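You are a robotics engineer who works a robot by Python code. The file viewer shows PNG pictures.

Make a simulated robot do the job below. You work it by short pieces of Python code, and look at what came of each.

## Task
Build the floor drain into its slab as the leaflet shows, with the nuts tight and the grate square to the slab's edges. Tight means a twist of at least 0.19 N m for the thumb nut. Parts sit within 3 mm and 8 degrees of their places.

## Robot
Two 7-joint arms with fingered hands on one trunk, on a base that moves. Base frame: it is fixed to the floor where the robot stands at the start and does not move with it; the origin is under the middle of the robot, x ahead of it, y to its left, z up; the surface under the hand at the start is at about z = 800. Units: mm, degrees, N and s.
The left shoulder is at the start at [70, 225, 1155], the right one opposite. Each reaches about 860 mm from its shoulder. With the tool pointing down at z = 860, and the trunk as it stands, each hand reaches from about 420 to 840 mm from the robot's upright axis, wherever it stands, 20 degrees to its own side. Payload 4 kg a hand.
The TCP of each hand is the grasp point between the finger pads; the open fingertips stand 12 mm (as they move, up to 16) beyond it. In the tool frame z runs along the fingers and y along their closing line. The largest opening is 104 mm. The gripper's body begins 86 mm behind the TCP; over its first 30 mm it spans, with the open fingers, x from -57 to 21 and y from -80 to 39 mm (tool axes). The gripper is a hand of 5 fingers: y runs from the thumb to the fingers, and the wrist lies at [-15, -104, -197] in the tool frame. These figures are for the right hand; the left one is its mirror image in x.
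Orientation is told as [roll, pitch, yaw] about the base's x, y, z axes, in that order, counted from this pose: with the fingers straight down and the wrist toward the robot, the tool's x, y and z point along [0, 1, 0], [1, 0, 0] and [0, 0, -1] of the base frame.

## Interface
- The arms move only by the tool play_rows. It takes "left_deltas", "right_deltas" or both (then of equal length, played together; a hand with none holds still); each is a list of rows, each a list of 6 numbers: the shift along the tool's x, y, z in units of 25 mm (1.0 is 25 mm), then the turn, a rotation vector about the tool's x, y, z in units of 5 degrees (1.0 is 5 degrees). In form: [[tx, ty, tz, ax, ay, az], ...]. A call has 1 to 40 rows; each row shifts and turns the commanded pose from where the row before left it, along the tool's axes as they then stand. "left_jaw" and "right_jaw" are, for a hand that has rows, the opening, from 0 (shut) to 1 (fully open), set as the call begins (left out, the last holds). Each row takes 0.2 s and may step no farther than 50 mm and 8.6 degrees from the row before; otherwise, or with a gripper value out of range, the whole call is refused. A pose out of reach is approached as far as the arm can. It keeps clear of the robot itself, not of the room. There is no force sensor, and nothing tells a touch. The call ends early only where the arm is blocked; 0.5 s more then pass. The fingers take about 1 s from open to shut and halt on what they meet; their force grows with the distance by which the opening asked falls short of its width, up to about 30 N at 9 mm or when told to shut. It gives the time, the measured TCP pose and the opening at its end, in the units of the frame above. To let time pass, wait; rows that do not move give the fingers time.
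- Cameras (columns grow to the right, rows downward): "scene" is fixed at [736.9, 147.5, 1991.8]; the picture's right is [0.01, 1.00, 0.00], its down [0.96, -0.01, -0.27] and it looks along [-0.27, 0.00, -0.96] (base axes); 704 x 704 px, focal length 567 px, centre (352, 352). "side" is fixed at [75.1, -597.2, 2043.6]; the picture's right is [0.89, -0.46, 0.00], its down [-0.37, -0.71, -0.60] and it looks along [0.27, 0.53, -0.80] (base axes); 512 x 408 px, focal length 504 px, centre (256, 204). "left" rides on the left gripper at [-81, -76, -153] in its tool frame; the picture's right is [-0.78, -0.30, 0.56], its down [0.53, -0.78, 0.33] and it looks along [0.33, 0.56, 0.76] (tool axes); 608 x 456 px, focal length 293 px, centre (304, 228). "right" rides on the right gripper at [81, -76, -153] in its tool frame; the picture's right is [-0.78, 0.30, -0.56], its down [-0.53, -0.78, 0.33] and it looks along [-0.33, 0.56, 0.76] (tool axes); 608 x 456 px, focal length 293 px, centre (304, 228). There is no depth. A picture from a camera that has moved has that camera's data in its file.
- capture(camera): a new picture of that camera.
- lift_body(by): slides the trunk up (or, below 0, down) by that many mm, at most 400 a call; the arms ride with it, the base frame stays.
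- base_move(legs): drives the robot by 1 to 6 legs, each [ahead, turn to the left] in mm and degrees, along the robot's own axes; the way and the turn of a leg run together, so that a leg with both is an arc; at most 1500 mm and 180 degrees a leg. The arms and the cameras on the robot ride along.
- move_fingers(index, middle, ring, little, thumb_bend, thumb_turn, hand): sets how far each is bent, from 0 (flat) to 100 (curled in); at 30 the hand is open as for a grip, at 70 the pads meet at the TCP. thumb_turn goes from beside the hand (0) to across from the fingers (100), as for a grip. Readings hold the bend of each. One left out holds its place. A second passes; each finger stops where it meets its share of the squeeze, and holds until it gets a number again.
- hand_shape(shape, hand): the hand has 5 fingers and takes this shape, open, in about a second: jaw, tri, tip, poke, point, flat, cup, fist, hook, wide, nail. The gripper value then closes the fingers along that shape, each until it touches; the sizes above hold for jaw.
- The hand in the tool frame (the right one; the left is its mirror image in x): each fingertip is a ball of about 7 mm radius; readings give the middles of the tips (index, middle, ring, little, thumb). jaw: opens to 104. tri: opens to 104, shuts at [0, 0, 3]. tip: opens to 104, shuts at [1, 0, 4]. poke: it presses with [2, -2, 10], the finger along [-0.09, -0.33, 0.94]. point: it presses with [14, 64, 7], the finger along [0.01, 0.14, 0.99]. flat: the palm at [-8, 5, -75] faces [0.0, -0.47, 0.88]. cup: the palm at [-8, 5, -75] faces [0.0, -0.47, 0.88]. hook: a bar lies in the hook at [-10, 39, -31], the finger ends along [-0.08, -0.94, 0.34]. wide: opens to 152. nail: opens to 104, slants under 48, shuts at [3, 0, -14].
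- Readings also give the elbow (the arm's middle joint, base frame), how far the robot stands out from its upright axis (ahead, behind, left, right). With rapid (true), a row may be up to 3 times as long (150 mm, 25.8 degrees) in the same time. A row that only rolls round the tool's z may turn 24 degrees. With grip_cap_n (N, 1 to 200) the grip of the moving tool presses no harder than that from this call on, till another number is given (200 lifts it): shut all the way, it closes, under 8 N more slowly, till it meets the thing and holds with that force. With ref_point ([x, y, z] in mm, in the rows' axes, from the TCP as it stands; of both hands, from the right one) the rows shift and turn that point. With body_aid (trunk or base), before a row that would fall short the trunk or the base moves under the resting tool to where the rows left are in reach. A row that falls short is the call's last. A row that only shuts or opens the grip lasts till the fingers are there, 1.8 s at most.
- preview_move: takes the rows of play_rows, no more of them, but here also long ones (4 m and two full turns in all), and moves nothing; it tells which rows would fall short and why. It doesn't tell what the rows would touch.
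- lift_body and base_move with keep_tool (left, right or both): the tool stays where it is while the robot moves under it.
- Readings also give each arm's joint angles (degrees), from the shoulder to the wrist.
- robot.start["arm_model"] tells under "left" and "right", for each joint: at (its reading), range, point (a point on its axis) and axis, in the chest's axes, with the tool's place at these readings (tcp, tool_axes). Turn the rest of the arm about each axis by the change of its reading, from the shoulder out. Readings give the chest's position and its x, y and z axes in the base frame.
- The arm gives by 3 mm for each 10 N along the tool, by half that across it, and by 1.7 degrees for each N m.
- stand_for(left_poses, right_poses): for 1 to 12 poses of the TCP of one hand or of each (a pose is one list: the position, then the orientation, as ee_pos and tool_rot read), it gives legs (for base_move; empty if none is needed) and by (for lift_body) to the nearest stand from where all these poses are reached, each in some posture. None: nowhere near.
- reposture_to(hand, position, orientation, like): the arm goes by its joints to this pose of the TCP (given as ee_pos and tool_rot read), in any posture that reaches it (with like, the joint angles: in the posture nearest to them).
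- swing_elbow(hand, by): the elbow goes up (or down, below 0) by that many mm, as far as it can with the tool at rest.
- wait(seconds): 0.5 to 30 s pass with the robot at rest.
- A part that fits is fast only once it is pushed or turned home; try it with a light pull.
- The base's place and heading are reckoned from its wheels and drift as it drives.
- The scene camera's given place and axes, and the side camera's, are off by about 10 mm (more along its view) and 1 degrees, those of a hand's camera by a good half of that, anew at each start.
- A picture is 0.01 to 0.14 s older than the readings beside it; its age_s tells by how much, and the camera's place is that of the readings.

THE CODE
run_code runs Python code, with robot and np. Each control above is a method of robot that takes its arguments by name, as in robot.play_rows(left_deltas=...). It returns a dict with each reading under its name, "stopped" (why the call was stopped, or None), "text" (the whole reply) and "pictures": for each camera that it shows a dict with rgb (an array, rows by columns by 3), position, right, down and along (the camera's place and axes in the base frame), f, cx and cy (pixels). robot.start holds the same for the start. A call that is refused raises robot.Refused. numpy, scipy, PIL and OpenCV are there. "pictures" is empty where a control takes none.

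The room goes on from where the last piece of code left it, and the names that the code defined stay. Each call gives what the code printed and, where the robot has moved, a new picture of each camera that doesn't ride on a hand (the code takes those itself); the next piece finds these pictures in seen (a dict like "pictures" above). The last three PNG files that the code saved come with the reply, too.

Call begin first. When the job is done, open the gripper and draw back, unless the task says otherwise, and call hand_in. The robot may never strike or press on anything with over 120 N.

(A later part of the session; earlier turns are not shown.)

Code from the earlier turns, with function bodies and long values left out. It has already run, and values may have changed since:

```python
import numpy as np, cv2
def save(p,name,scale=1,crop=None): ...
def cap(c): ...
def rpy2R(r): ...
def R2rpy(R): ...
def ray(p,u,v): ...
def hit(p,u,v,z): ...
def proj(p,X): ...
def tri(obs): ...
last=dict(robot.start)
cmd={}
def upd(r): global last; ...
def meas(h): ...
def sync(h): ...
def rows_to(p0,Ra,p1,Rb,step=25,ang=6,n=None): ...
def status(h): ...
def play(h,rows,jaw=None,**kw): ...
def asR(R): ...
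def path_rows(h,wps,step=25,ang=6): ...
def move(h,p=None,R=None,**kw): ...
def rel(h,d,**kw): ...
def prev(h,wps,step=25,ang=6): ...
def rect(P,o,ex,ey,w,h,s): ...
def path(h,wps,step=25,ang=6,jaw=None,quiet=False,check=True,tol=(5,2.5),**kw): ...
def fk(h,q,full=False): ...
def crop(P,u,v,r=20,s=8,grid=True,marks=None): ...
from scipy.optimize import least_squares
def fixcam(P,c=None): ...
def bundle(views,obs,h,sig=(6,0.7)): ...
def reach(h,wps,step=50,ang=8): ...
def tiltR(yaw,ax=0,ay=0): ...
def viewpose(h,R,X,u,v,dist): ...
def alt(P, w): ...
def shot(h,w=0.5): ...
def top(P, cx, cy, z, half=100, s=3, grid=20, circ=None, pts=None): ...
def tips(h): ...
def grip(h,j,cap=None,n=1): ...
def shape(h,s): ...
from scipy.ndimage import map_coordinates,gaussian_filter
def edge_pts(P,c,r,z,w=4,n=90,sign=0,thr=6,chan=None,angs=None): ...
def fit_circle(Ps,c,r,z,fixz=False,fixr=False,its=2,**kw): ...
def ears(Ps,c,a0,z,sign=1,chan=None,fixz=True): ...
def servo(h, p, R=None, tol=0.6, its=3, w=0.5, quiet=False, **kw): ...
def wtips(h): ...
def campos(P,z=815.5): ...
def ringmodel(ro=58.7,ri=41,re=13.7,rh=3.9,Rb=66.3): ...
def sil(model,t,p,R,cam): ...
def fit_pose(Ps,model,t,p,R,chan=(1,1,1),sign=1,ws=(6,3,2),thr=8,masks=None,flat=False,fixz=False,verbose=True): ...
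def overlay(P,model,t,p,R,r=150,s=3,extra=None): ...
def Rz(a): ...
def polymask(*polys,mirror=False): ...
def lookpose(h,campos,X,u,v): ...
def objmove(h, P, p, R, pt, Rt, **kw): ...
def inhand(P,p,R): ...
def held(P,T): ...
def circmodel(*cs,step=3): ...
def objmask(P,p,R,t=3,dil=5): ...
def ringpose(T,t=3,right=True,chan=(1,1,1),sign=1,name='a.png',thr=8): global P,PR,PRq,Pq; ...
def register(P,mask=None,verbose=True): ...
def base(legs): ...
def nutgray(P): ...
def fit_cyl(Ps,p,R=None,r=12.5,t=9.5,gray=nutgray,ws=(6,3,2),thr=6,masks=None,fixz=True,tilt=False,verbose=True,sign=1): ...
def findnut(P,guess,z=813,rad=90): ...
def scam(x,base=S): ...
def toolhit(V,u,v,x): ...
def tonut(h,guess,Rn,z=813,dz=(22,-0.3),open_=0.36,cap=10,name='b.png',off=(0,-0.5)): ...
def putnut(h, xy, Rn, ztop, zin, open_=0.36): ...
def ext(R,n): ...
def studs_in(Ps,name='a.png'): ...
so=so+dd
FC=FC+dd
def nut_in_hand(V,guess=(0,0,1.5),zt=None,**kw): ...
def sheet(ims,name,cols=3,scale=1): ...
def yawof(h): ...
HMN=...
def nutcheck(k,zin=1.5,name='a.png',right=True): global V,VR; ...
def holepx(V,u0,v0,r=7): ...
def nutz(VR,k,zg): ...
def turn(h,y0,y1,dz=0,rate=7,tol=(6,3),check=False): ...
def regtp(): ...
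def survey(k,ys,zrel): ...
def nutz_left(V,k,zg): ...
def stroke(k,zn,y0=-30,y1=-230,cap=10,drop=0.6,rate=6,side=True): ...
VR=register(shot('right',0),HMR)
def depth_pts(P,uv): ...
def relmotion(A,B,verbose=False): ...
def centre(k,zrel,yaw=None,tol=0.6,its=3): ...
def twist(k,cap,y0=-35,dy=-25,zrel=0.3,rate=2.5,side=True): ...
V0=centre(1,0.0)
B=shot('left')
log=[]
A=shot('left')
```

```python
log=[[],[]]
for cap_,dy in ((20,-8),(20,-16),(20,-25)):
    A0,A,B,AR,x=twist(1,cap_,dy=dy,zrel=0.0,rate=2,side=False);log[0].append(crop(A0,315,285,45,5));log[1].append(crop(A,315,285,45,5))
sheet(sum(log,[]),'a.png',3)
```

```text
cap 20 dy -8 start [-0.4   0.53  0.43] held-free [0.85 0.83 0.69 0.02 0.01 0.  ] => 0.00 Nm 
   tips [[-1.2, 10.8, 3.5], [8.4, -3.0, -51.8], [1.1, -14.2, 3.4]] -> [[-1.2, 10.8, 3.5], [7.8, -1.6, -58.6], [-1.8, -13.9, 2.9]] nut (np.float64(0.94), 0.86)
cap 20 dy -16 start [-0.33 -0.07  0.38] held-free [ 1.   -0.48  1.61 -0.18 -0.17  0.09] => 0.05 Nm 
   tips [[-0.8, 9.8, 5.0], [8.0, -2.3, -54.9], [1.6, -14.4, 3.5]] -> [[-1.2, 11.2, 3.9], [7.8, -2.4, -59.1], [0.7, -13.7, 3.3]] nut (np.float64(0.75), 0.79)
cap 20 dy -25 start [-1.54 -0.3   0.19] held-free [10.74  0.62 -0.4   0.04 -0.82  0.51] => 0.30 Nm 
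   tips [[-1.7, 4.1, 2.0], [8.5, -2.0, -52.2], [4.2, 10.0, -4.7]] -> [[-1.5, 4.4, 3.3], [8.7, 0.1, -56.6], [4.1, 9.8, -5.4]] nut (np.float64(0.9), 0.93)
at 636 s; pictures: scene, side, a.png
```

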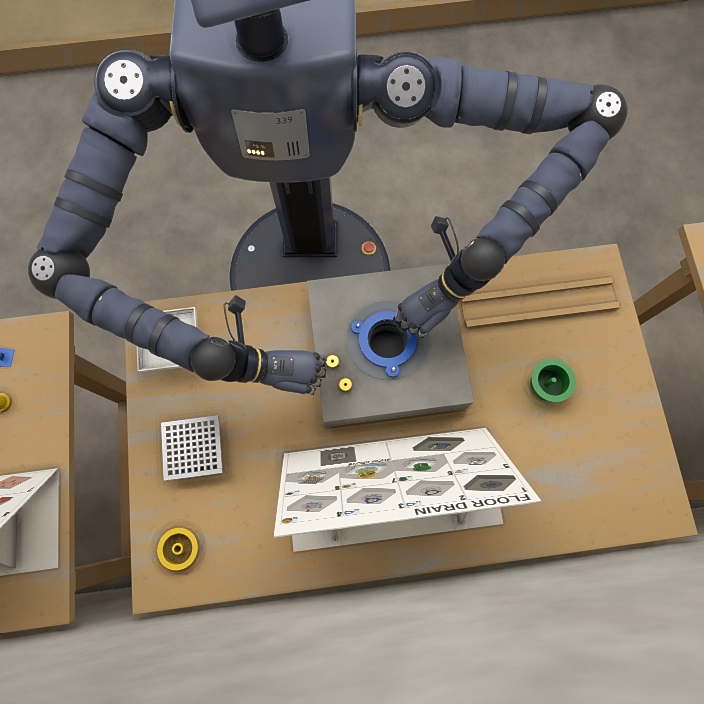

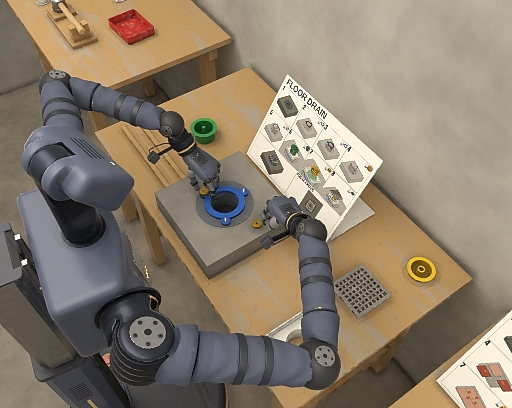

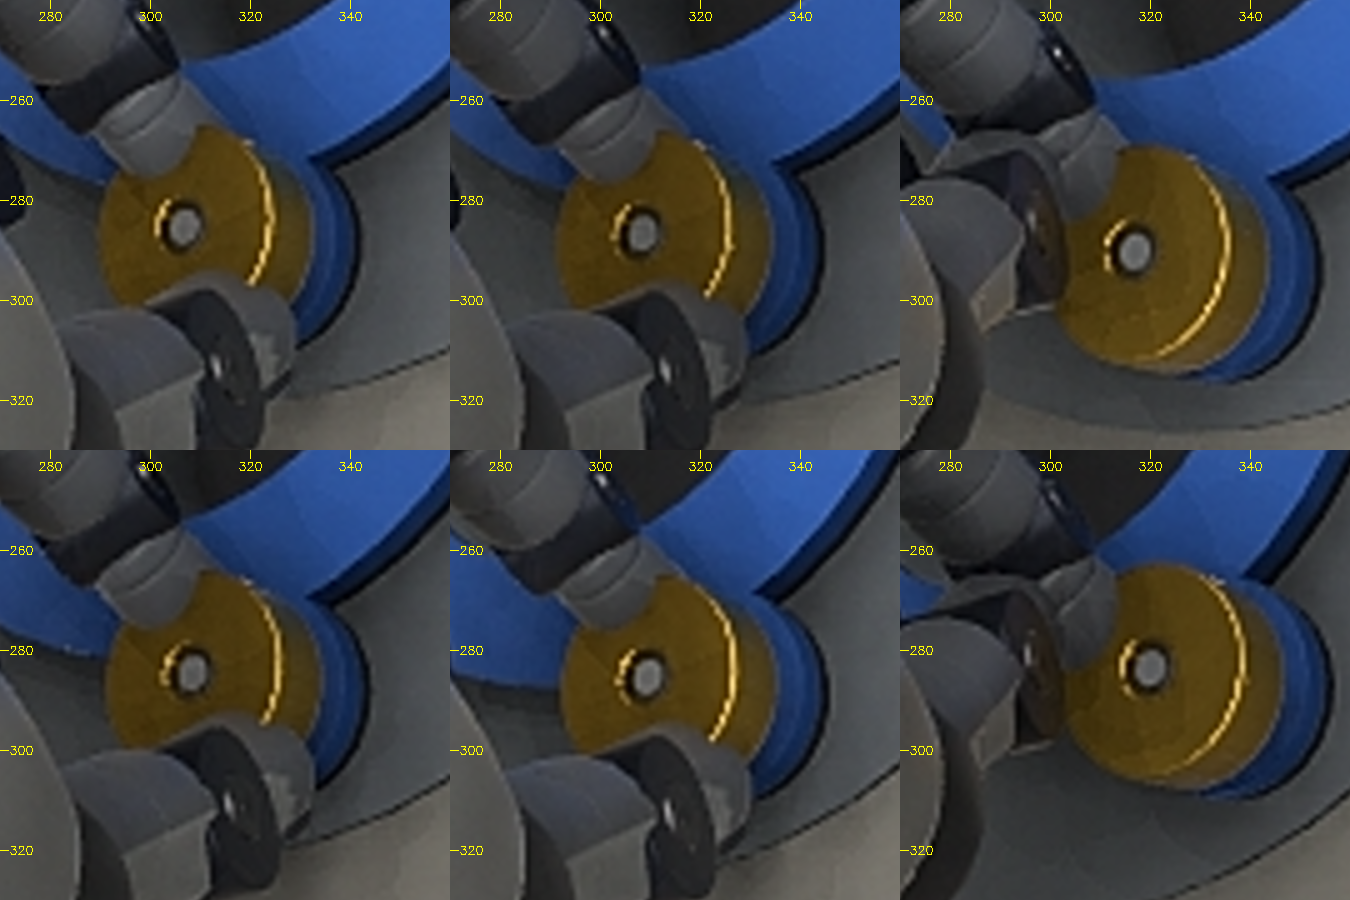

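```python
rel('left',[0,0,45],step=8,quiet=True)
# move the watching hand back, away from the staged nuts
qv,Rv=cmd['right']
rel('right',[0,-110,50],step=15)
move('left',[490,150,935],tiltR(-60),step=15)
V=shot('left')
for g in ([502,122],[455,96]): fit_cyl([V],findnut(V,g,887.5,rad=25))
NA=findnut(V,[502,122],887.5,rad=25);NA,_=fit_cyl([V],NA)
move('left',NA+[0,0,22],tiltR(-60),step=8)
V=shot('left');p,_=fit_cyl([V],NA);rel('left',p+[0,0,0]-V['tp']+[0,0,20],quiet=True);rel('left',[0,0,-20],step=4)
B=shot('left');p,_=fit_cyl([B],p);print(inhand(B,p,np.eye(3))[0]);log=[]
for c_ in (4,8,12,16,20):
    grip('left',0,cap=c_);A=shot('left');log.append(crop(A,315,285,45,4))
    print(c_,last['left_grip_width'],A['tips'][[0,4]].tolist(),last['left_bend'],relmotion(B,A))
    if abs(A['tips'][0,0])>3 or abs(A['tips'][4,0])>3 or last['left_grip_width']<13: break
grip('left',0.36,n=2,cap=8);A=shot('left');log.append(crop(A,315,285,45,4))
sheet(log,'a.png',3)
```

```text
right t=640.0 pos [479.7 -42.  968. ] rot [3.8, -19.5, 85.5] err [-1.2  -0.21  1.4 ] [-0.1  -0.01  0.34] w 0.0 stop None
left t=642.7 pos [491.1 147.8 935.5] rot [-0.6, 0.3, -60.0] err [ 1.1 -2.2  0.5] [-0.04  0.67  0.  ] w 35.5 stop None
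cyl [501.47 123.45 887.5 ] axis [-0.  0.] n [72] med 0.12 bias 0.84
cyl [454.26  97.03 887.5 ] axis [0. 0.] n [72] med 0.17 bias 0.8
cyl [501.47 123.45 887.5 ] axis [-0.  0.] n [72] med 0.12 bias 0.84
left t=644.7 pos [501.6 123.3 910.2] rot [-0.5, 0.3, -60.0] err [ 0.13 -0.15  0.7 ] [0.01 0.58 0.  ] w 35.5 stop None
cyl [502.14 123.53 887.5 ] axis [-0.  0.] n [72] med 0.14 bias 0.69
left t=647.1 pos [502.4 123.6 887. ] rot [-0.5, 0.3, -60.0] err [ 0.68 -0.12 -0.02] [0.01 0.58 0.  ] w 35.5 stop None
cyl [503.03 123.91 887.5 ] axis [-0.  0.] n [72] med 0.24 bias 0.74
[0.89 0.08 0.05]
4 19.3 [[-0.1, 15.0, 4.0], [0.4, -19.4, 3.5]] [63.0, 98.0, 99.0, 100.0, 61.0, 100.0] [ 0.02 -0.06  0.   -0.    0.01  0.01]
8 17.7 [[-0.1, 15.0, 4.0], [-0.5, -19.2, 2.2]] [63.0, 100.0, 100.0, 100.0, 61.0, 100.0] [ 0.07 -0.04  0.22 -0.03 -0.02  0.01]
12 17.0 [[-0.7, 14.8, 3.8], [-0.5, -19.2, 2.2]] [63.0, 100.0, 100.0, 100.0, 62.0, 100.0] [ 0.05  0.12  0.13 -0.02 -0.02  0.01]
16 16.9 [[0.4, 14.6, 4.2], [-1.4, -18.1, 3.0]] [63.0, 100.0, 100.0, 100.0, 61.0, 100.0] [ 0.01  0.07  0.02 -0.01 -0.01  0.  ]
20 16.2 [[-2.2, 15.2, 4.4], [-1.1, -16.7, 1.6]] [63.0, 100.0, 100.0, 100.0, 61.0, 100.0] [ 0.15  0.09  0.24 -0.02 -0.02  0.01]
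at 656 s; pictures: scene, side, a.png
```

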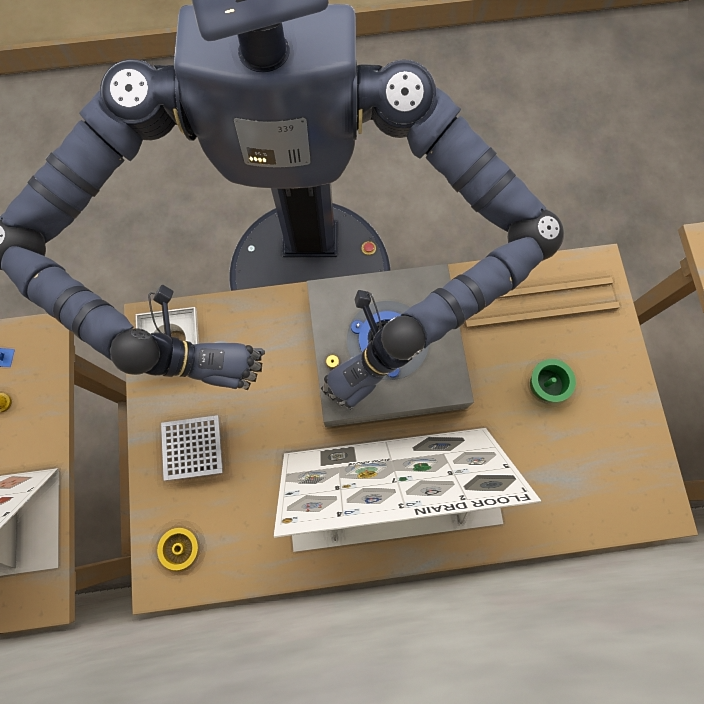

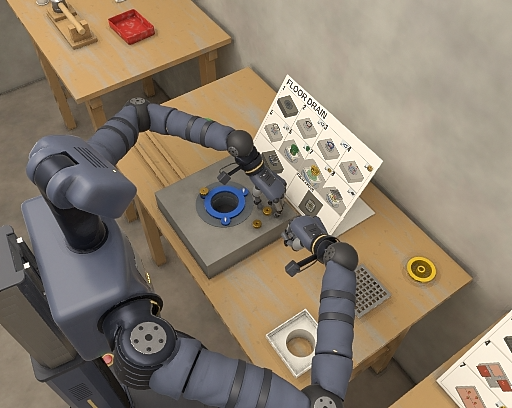

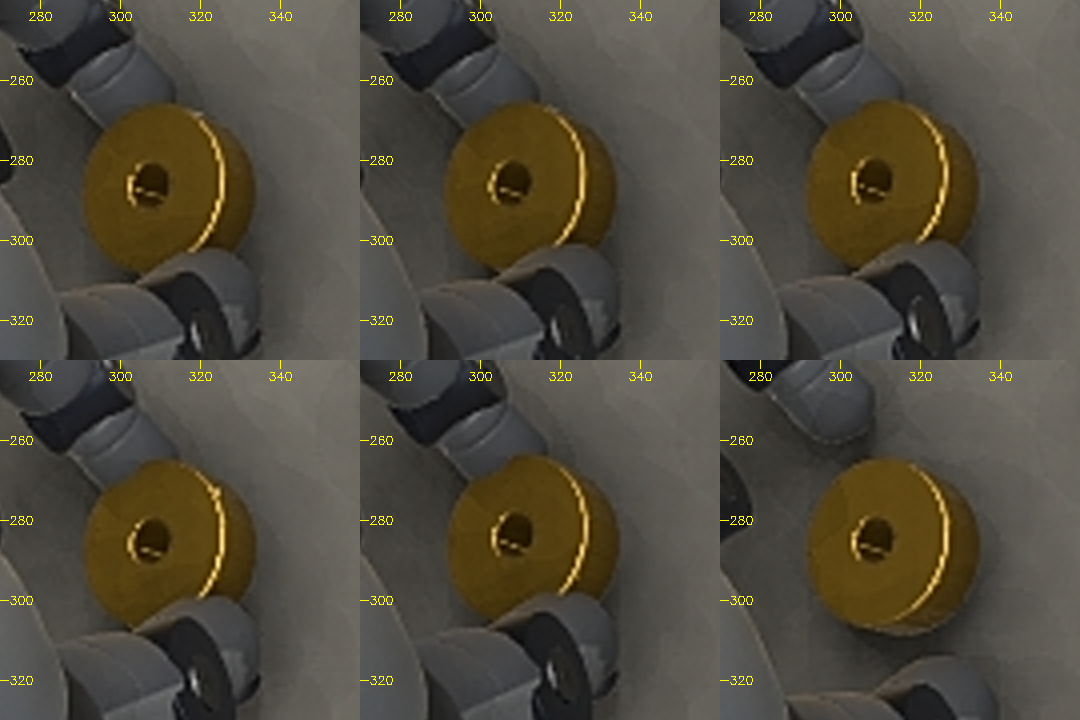

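```python
rel('left',[0,0,30],step=8,quiet=True)
shape('left','tri');grip('left',0.36,cap=10)
W=tonut('left',NA,tiltR(-60),z=887.5,dz=(22,0.3),off=(0,0.3))
def startnut(k,yaw,zin=0.3,zend=4.0):
    path('left',[(cmd['left'][0]+[0,0,20],None),(so[k]+[0,0,30],tiltR(yaw))],step=12,quiet=True)
    for zt in (17,15.5):
        V=regtp();p,_=nut_in_hand(V,(0,0,zin));e=holepx(V,*proj(V,p),6);h=hit(V,e[0],e[1],p[2]);c=(p+h)/2
        print('nut',p-so[k],'hole',h-so[k])
        rel('left',so[k]+[0,0,zt]-c,step=3,quiet=True)
    V=regtp();p,_=nut_in_hand(V,(0,0,zin));e=holepx(V,*proj(V,p),6);h=hit(V,e[0],e[1],p[2]);c=(p+h)/2;print('final',c-so[k])
    return V,c
V,c=startnut(0,-20)
sheet([crop(V,315,285,45,8,marks=proj(V,np.array([so[0]+[0,0,z] for z in (-12.5,-6,0,6,c[2]-so[0][2])])))],'a.png',1)
```

```text
cyl [500.6 124.6 887.5] axis [-0.  0.] n [72] med 0.21 bias 0.76
cyl [500.7 124.1 887.5] axis [-0.  0.] n [72] med 0.16 bias 0.68
cyl [500.47 124.26 887.5 ] axis [-0.  0.] n [68] med 0.14 bias 0.83
in hand [ 0.27 -0.1  -1.05] [500.27 124.04 886.45]
tri w 17.9 bend [63.0, 64.0, 100.0, 100.0, 63.0, 100.0]
[[-9.3, 15.9, 4.4], [7.2, 14.9, 4.3], [24.4, -8.0, -62.1], [36.1, -7.4, -69.1], [-0.3, -15.2, 3.7]]
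left t=668.6 pos [501.2 125.1 905. ] rot [-0.5, 0.3, -60.0] err [ 0.46  0.52 -1.2 ] [0.01 0.58 0.  ] w 17.3 stop None
tri w 17.3 bend [63.0, 65.0, 100.0, 100.0, 64.0, 100.0]
[[-8.4, 16.7, 3.4], [8.9, 13.9, 3.1], [24.0, -5.3, -65.8], [36.4, -5.5, -71.0], [-0.3, -15.2, 3.7]]
cyl [474.03 218.41 927.33] axis [ 0.24 -0.16] n [43] med 0.19 bias 0.93
nut [ 2.78  0.27 31.06] hole [ 2.22 -0.36 31.06]
cyl [471.23 216.82 913.27] axis [ 0.24 -0.14] n [38] med 0.13 bias 0.91
nut [-0.03 -1.31 17.  ] hole [-0.74 -1.55 17.  ]
cyl [471.66 218.73 911.22] axis [ 0.21 -0.11] n [38] med 0.11 bias 0.88
final [ 0.09  0.47 14.95]
at 675 s; pictures: scene, side, b.png, a.png
```

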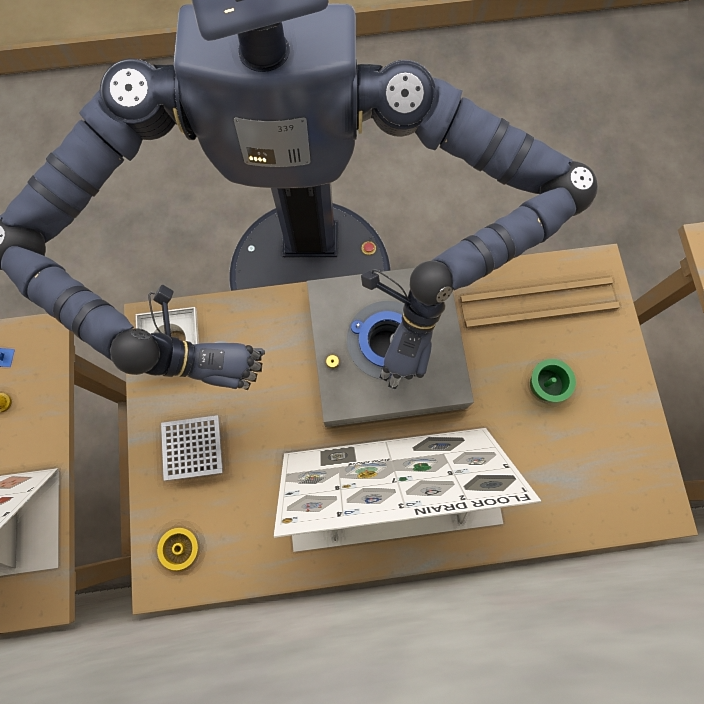

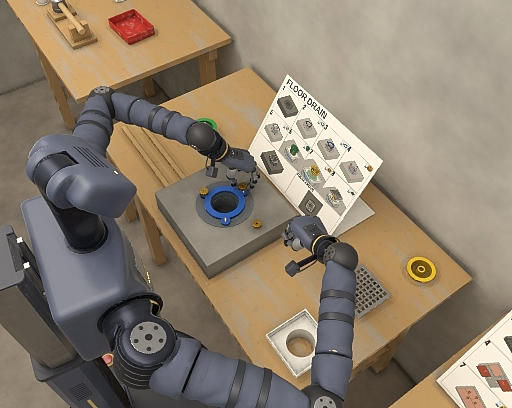

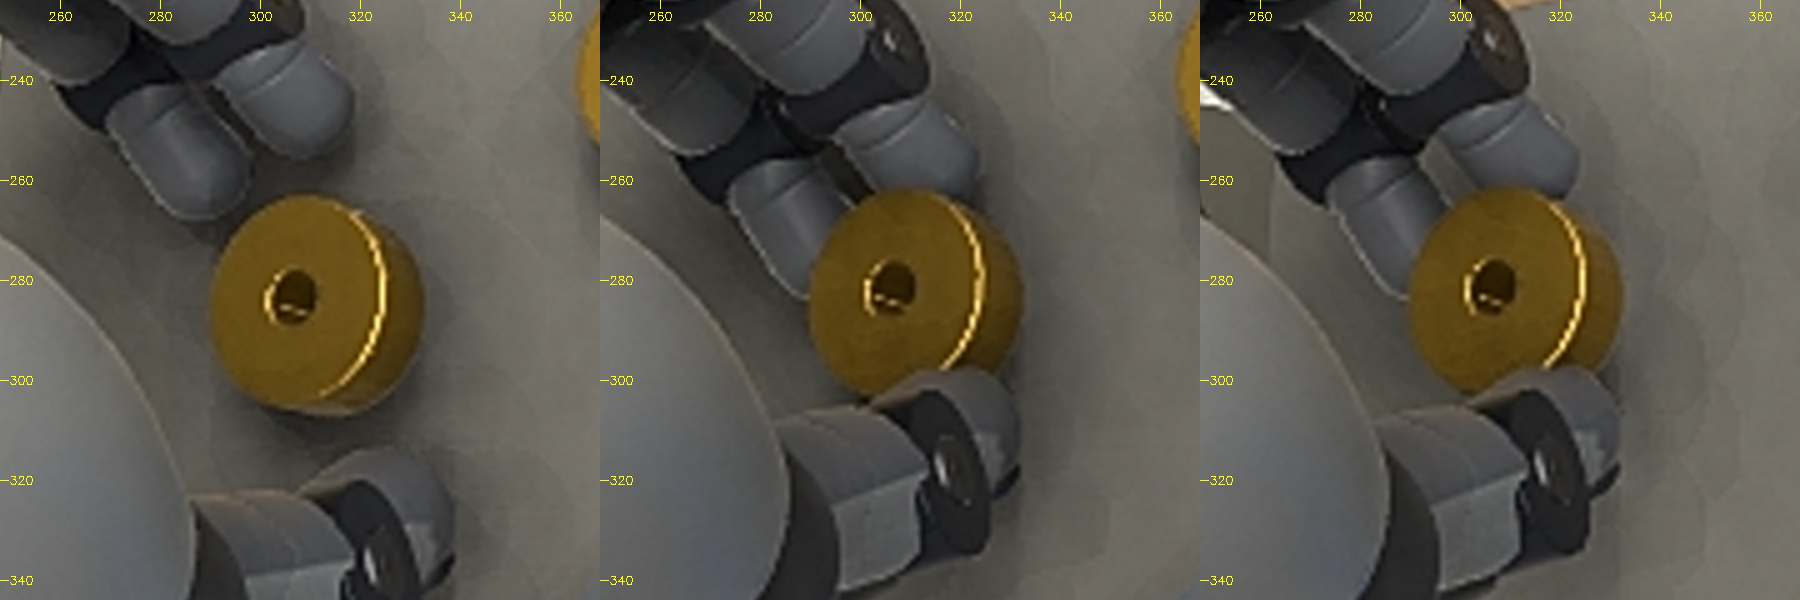

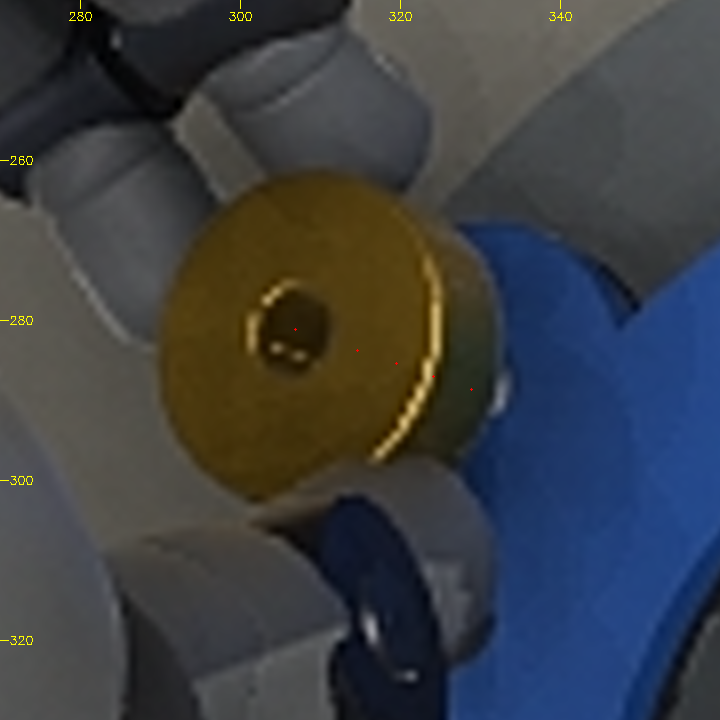

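```python
q,Rq=lookpose('right',[420,-75,1040],so[0],210,100);print(q,R2rpy(Rq))
move('right',q,Rq,step=15)
HMR=polymask([(262,0),(608,0),(608,456),(300,456),(300,200),(262,170)])
def both(k,zg,name='a.png'):
    global V,VR
    V=regtp();VR=register(shot('right',0),HMR,verbose=False)
    p,_=nut_in_hand(V,(0,0,V['tp'][2]-so[k][2]-zg),verbose=False);e=holepx(V,*proj(V,p),6);e2=holepx(VR,*proj(VR,p),4);e2=holepx(VR,*e2,4)
    h,res=tri([(V,*((e+proj(V,p))/2)),(VR,*e2)]);print('nut top',h-so[k],res,'in hand',inhand(V,h,np.eye(3))[0])
    ax=np.array([so[k]+[0,0,z] for z in (-12.5,-6,0,h[2]-so[k][2])])
    sheet([crop(V,315,285,36,8,marks=proj(V,ax)),crop(VR,*proj(VR,so[k]+[0,0,5]),24,12,marks=proj(VR,ax))],name,2)
    return h
h=both(0,16)
```

```text
[530.37  12.85 914.12] [  3.54 -18.3   68.92]
right t=677.0 pos [529.   12.4 915.5] rot [3.6, -18.5, 69.2] err [-1.37 -0.45  1.38] [ 0.21 -0.02  0.3 ] w 0.0 stop None
nut top [-0.87  0.1  16.84] [array([0.1, 0. ]), array([ 0., -0.])] in hand [ 0.21  1.13 -1.63]
at 677 s; pictures: scene, side, a.png
```

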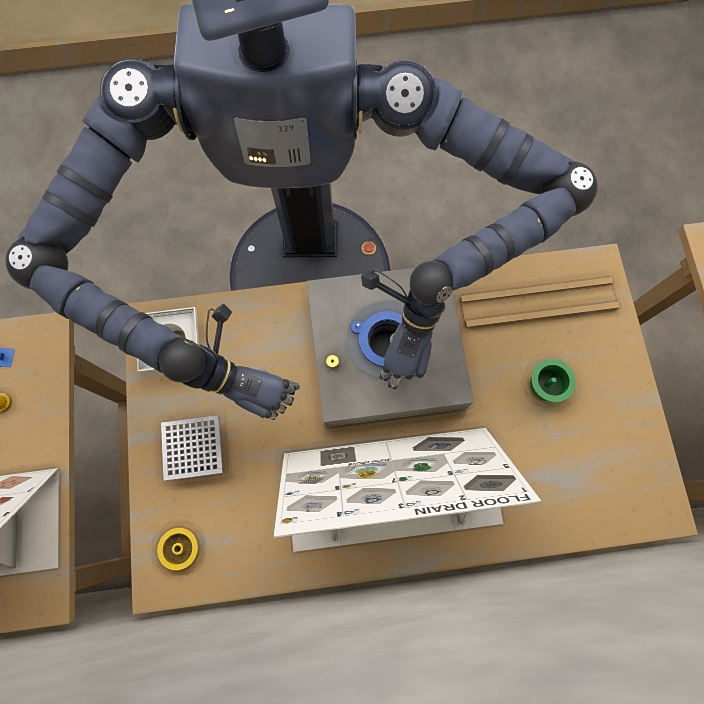

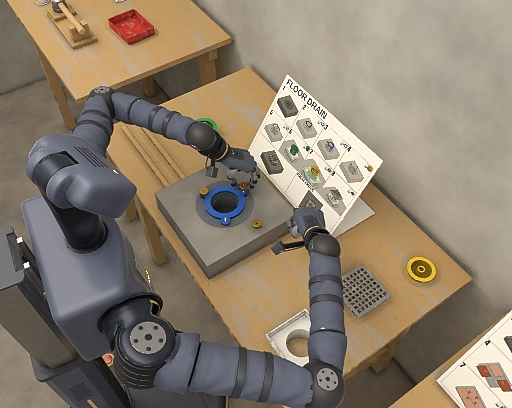

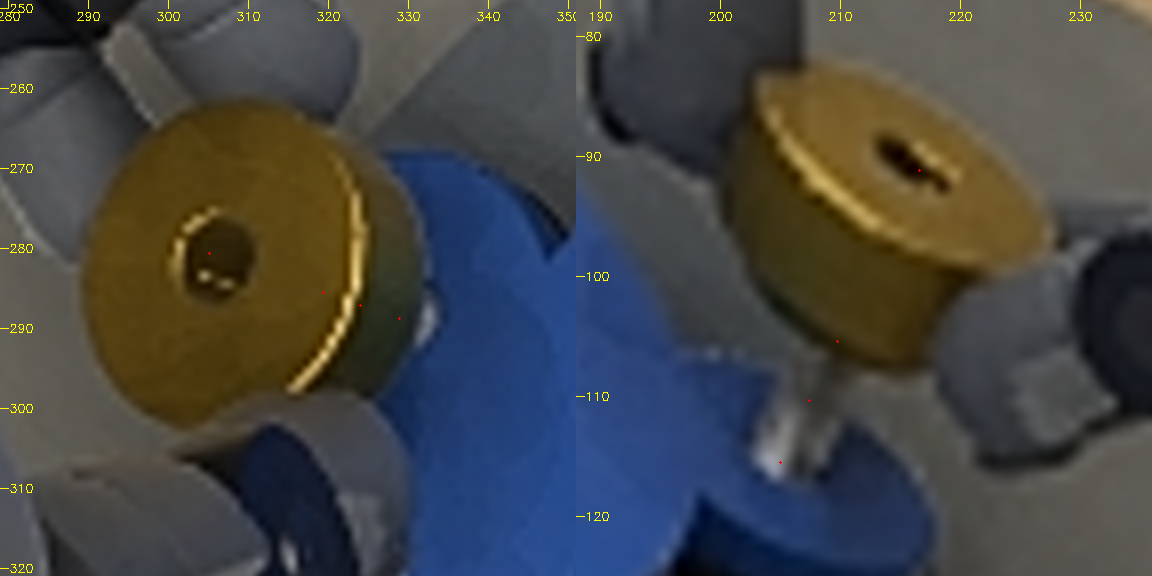

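```python
rel('left',[0.8,-0.1,-2],step=1,quiet=True);h=both(0,15)
rel('left',[*(so[0]-h)[:2]*0.7,-5],step=1,quiet=True);h=both(0,10,'b.png')
```

```text
nut top [-0.78 -0.01 15.56] [array([0.2, 0.1]), array([ 0.1, -0. ])] in hand [-0.05  1.06 -1.79]
nut top [ 0.95 -0.3  10.03] [array([-0.2, -0.1]), array([-0.1,  0. ])] in hand [ 0.26  1.45 -1.51]
at 681 s; pictures: scene, side, a.png, b.png
```

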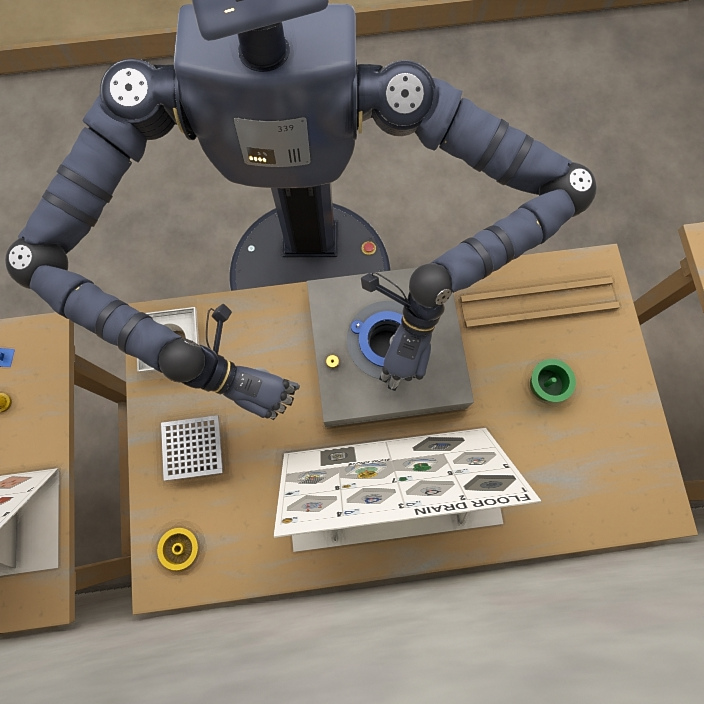

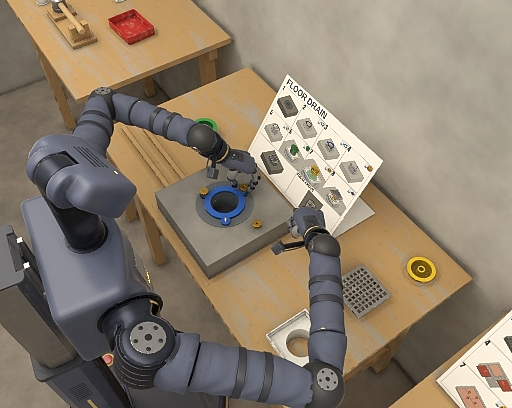

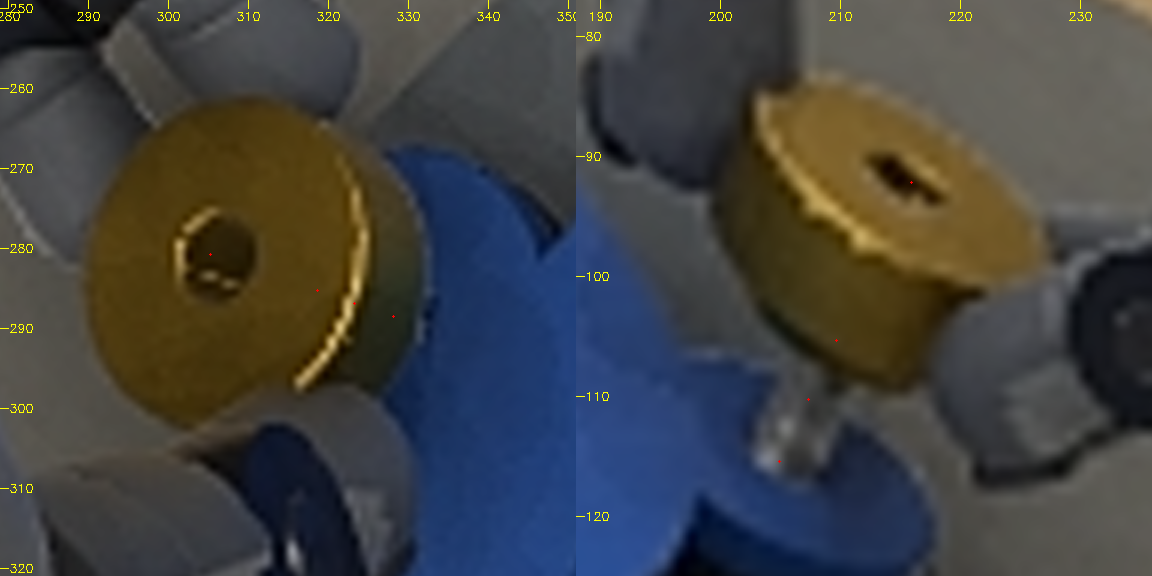

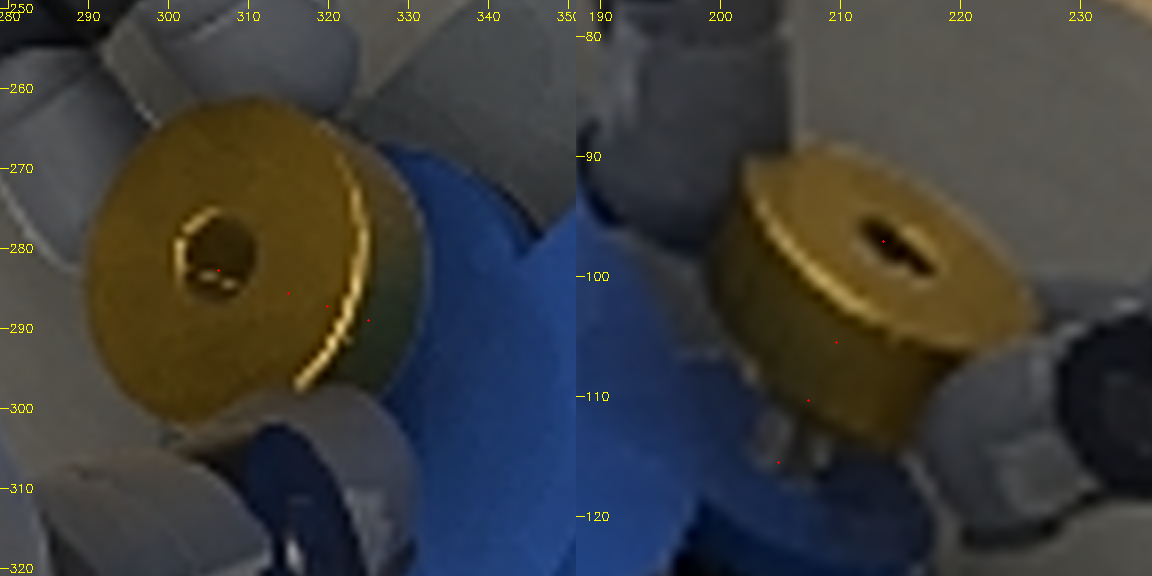

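```python
rel('left',[-0.7,0.2,-5.5],step=1,quiet=True);h=both(0,5,'b.png')
def rcirc(t):
    a,b,c=[np.array(x[:2]) for x in t];M=2*np.array([b-a,c-a]);cc=np.linalg.solve(M,[b@b-a@a,c@c-a@a]);return round(float(np.linalg.norm(a-cc)),1)
def stroke(k,zn,y0=-20,y1=-220,cap=10,rate=6,first=False,back=True,yb=None):
    if not first:
        centre(k,max(zn-0.7,0.0));grip('left',0,cap=cap);upd(robot.wait(seconds=0.5))
    r0=rcirc(np.array(last['left_fingertips'])[[0,1,4]])
    turn('left',y0,y1,dz=(y1-y0)/360,rate=rate,tol=(7,3))
    A=regtp();r1=rcirc(A['tips'][[0,1,4]])
    grip('left',0.34,n=2);B=shot('left');x=relmotion(B,A)
    if back: turn('left',y1,y0 if yb is None else yb,rate=8.0)
    V=regtp();zl=nutz_left(V,k,zn);VR=register(shot('right',0),HMR,verbose=False)
    print('R %.1f %.1f'%(r0,r1),'end',A['tp']-so[k],'held-free',x,'z',zl[0],'side',nutz(VR,k,zn)[0],'t',last['time_s'])
    return zl[0],V,VR,A
zn=5.0;log=[];lg2=[]
for i in range(5):
    zn,V,VR,A=stroke(0,zn,first=(i==0));log.append(crop(A,315,285,36,5));lg2.append(crop(VR,211,102,20,9))
sheet(log+lg2,'a.png',5)
```

```text
nut top [0.6  0.16 6.04] [array([-0.2, -0.1]), array([-0.2,  0. ])] in hand [ 0.08  1.4  -1.96]
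R 16.8 16.9 end [0.19 0.17 3.82] held-free [-0.12 -1.76  0.17 -0.33  0.27 -0.15] z 6.4 side 5.6 t 698.4
R 17.5 17.0 end [ 0.01 -0.42  5.42] held-free [-1.39 -2.17 -0.29 -0.46  0.48 -0.12] z 6.92 side 4.94 t 717.9
R 17.7 16.9 end [1.32 0.4  5.91] held-free [-1.1  -1.83  0.91 -0.11 -0.07 -0.17] z 6.8 side 4.5 t 738.5
R 17.4 17.5 end [-0.17 -0.    6.37] held-free [-1.52 -1.19 -0.03 -0.08  0.11 -0.18] z 6.02 side 4.16 t 759.0
R 17.8 17.6 end [1.28 1.5  4.81] held-free [-0.13 -0.12  0.01  0.02 -0.01  0.03] z 5.82 side 3.76 t 779.4
at 779 s; pictures: scene, side, b.png, a.png
```

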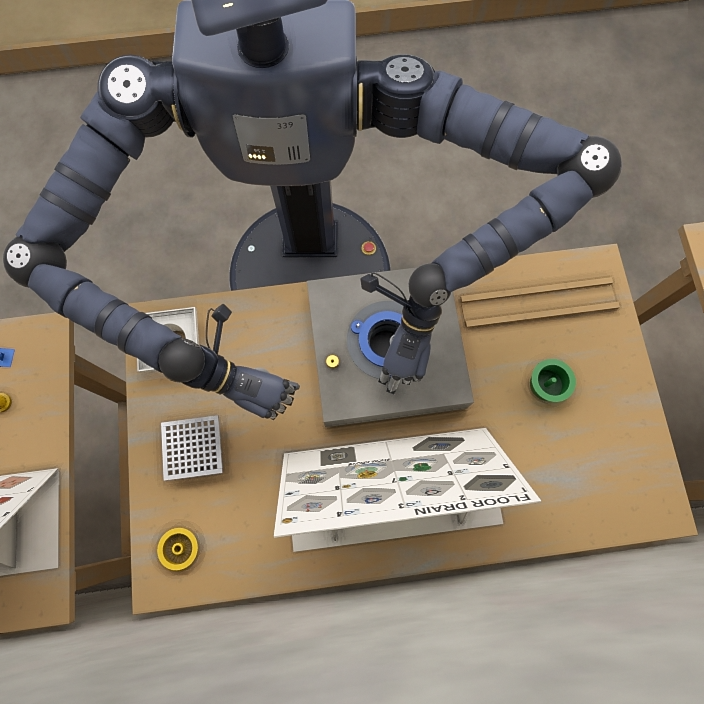

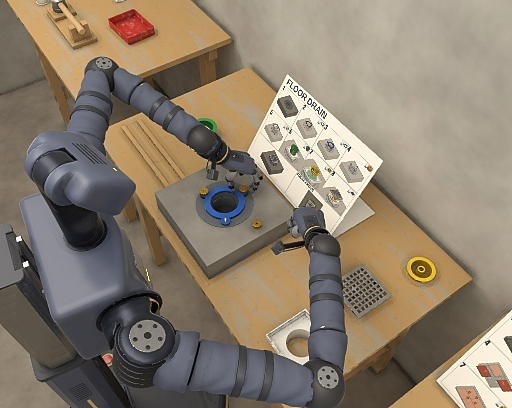

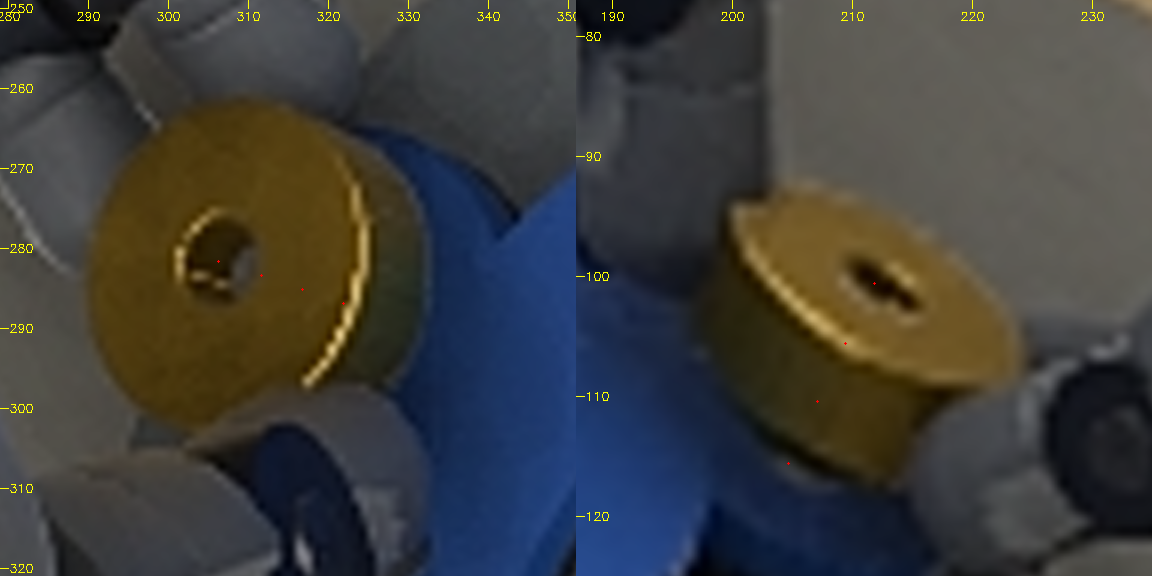

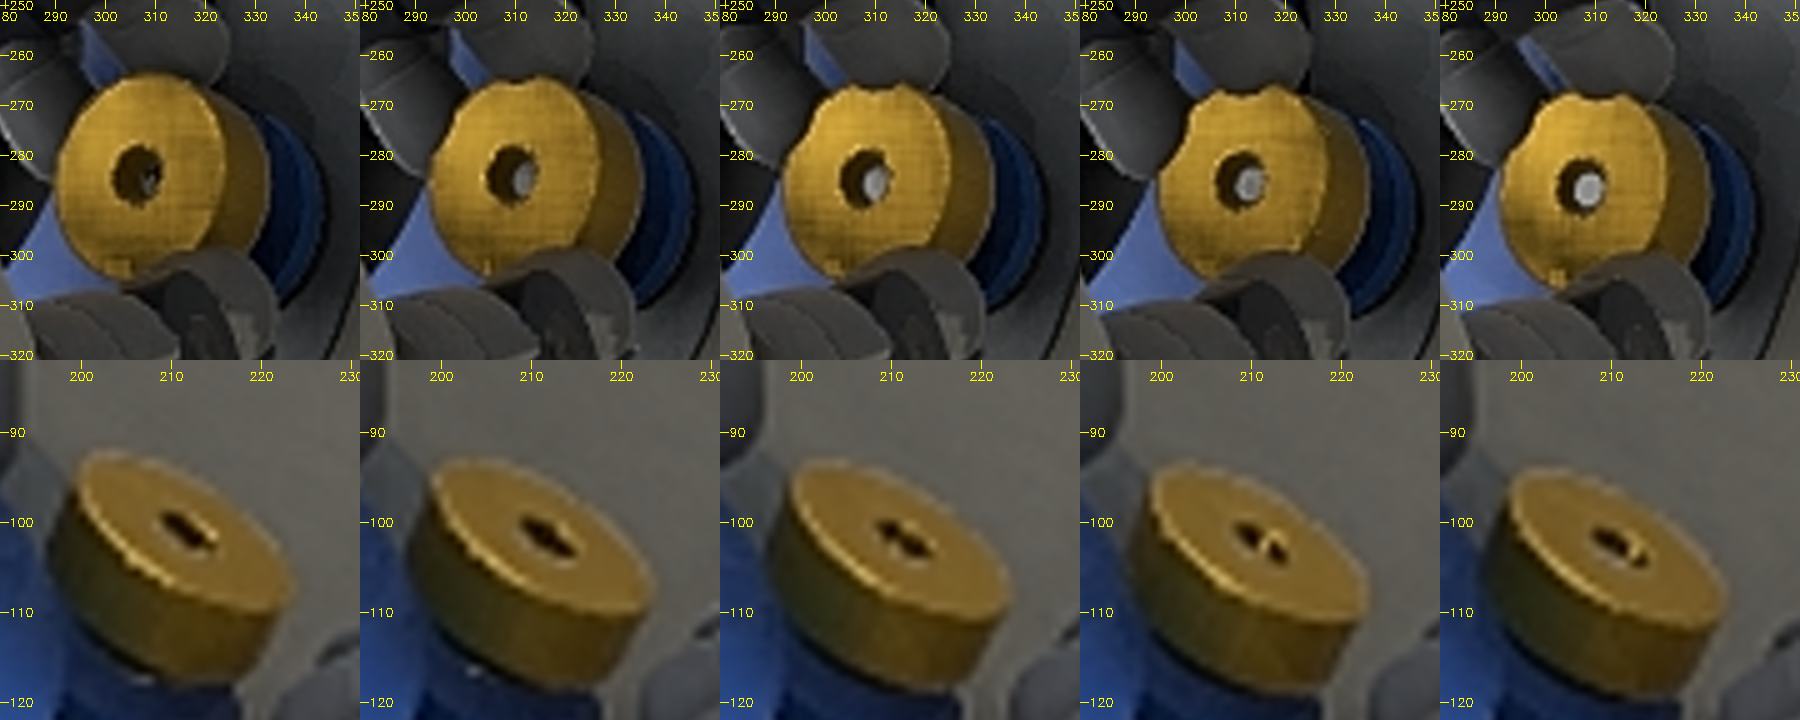

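```python
import inspect
def register(P,mask=None,verbose=True,pw=3.0):
    Q=dict(P);img=np.asarray(P['rgb']).astype(float);tot=np.zeros(3);pm=np.array([-0.3,-0.3,0.7]) if P['h']=='left' else np.array([0.3,-0.5,-0.5])
    g=img@np.array([1,0,-1.])
    for w in (5,2.5):
        a=np.radians(np.arange(0,360,2));U=np.stack([np.cos(a),np.sin(a),0*a],1);X=FC+84.3*U
        vis=np.einsum('ij,ij->i',U,Q['position']-X)>0;X[vis,2]-=1.5
        m=proj(Q,X);tt=proj(Q,X+np.cross([0,0,1],U))-m;n=np.stack([tt[:,1],-tt[:,0]],1);n/=np.linalg.norm(n,axis=1)[:,None]
        n*=np.sign(np.einsum('ij,ij->i',n,proj(Q,X+U)-m))[:,None]
        ss=np.arange(-w,w+.01,.25);Z=m[:,None]+ss[None,:,None]*n[:,None]
        ok=(Z.min((1,2))>1)&(Z[...,0].max(1)<607)&(Z[...,1].max(1)<455)
        if mask is not None:
            mi=np.clip(m.astype(int),0,[607,455]);ok&=~mask[mi[:,1],mi[:,0]]
        pr=map_coordinates(g,[Z[...,1]-.5,Z[...,0]-.5],order=1,mode='nearest')
        ok&=(np.abs(pr).max(1)<32)
        d=np.gradient(gaussian_filter(pr,(0,2)),.25,axis=1)
        j=d.argmax(1);ok&=(d.max(1)>1.2)&(j>0)&(j<len(ss)-1)
        X,e,n=X[ok],(m+ss[j][:,None]*n)[ok],n[ok]
        def res(x):
            r=np.einsum('ij,ij->i',proj(Q,X-x)-e,n);r=np.sign(r)*np.sqrt(2*0.25*(np.sqrt(1+(r/0.5)**2)-1))
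            return np.concatenate([r,(x+tot-pm)*pw*np.array([0.5,0.5,1])])
        s=least_squares(res,np.zeros(3))
        Q['position']=Q['position']+s.x;Q['tp']=Q['tp']+s.x;tot+=s.x
    if verbose: print('reg',tot,len(X),round(float(np.median(np.abs(s.fun))),2))
    return Q
so[:,2]=897.0
V=register(shot('left'),HMN);VR=register(shot('right',0),HMR);print(nutz_left(V,0,3),nutz(VR,0,3),V['tp']-so[0])
zn=3.0;log=[];lg2=[]
def stroke(k,zn,y0=-20,y1=-220,cap=10,rate=6,first=False,yb=None):
    if not first:
        centre(k,max(zn-0.7,0.0));grip('left',0,cap=cap);upd(robot.wait(seconds=0.5))
    r0=rcirc(np.array(last['left_fingertips'])[[0,1,4]])
    turn('left',y0,y1,dz=(y1-y0)/450,rate=rate,tol=(7,3))
    A=regtp();r1=rcirc(A['tips'][[0,1,4]])
    grip('left',0.34,n=2);B=shot('left');x=relmotion(B,A)
    turn('left',y1,y0 if yb is None else yb,rate=8.0)
    V=regtp();zl=nutz_left(V,k,zn);VR=register(shot('right',0),HMR,verbose=False);zs=nutz(VR,k,zn)[0]
    print('R %.1f %.1f'%(r0,r1),'end',A['tp']-so[k],'held-free',x,'z',zl[0],'side',zs,'t',last['time_s'])
    return zs,V,VR,A
for i in range(4):
    zn,V,VR,A=stroke(0,zn,y1=-140);log.append(crop(A,315,285,36,5));lg2.append(crop(VR,211,102,20,9))
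sheet(log+lg2,'a.png',4)
```

```text
reg [-0.4  -0.81  0.44] 63 0.21
reg [ 0.98 -1.53 -0.52] 134 0.29
(np.float64(4.49), 0.3) (np.float64(2.6), np.float64(0.51)) [-0.59 -0.07  4.22]
R 16.9 16.3 end [-0.42  0.9   2.38] held-free [ 0.05 -1.09 -0.09 -0.    0.11 -0.32] z 4.25 side 2.3 t 794.6
R 17.5 17.1 end [0.14 0.7  2.08] held-free [ 0.08 -1.16  0.3   0.03  0.18 -0.29] z 3.87 side 2.0 t 808.0
R 16.5 14.5 end [-0.03  1.2   1.06] held-free [ 1.   -1.87 -0.09 -0.34  0.2  -0.29] z 3.49 side 1.86 t 823.6
R 17.6 17.0 end [1.01 1.18 1.  ] held-free [ 0.14 -0.24 -0.08 -0.02  0.    0.53] z 3.25 side 1.74 t 839.3
at 839 s; pictures: scene, side, a.png
```

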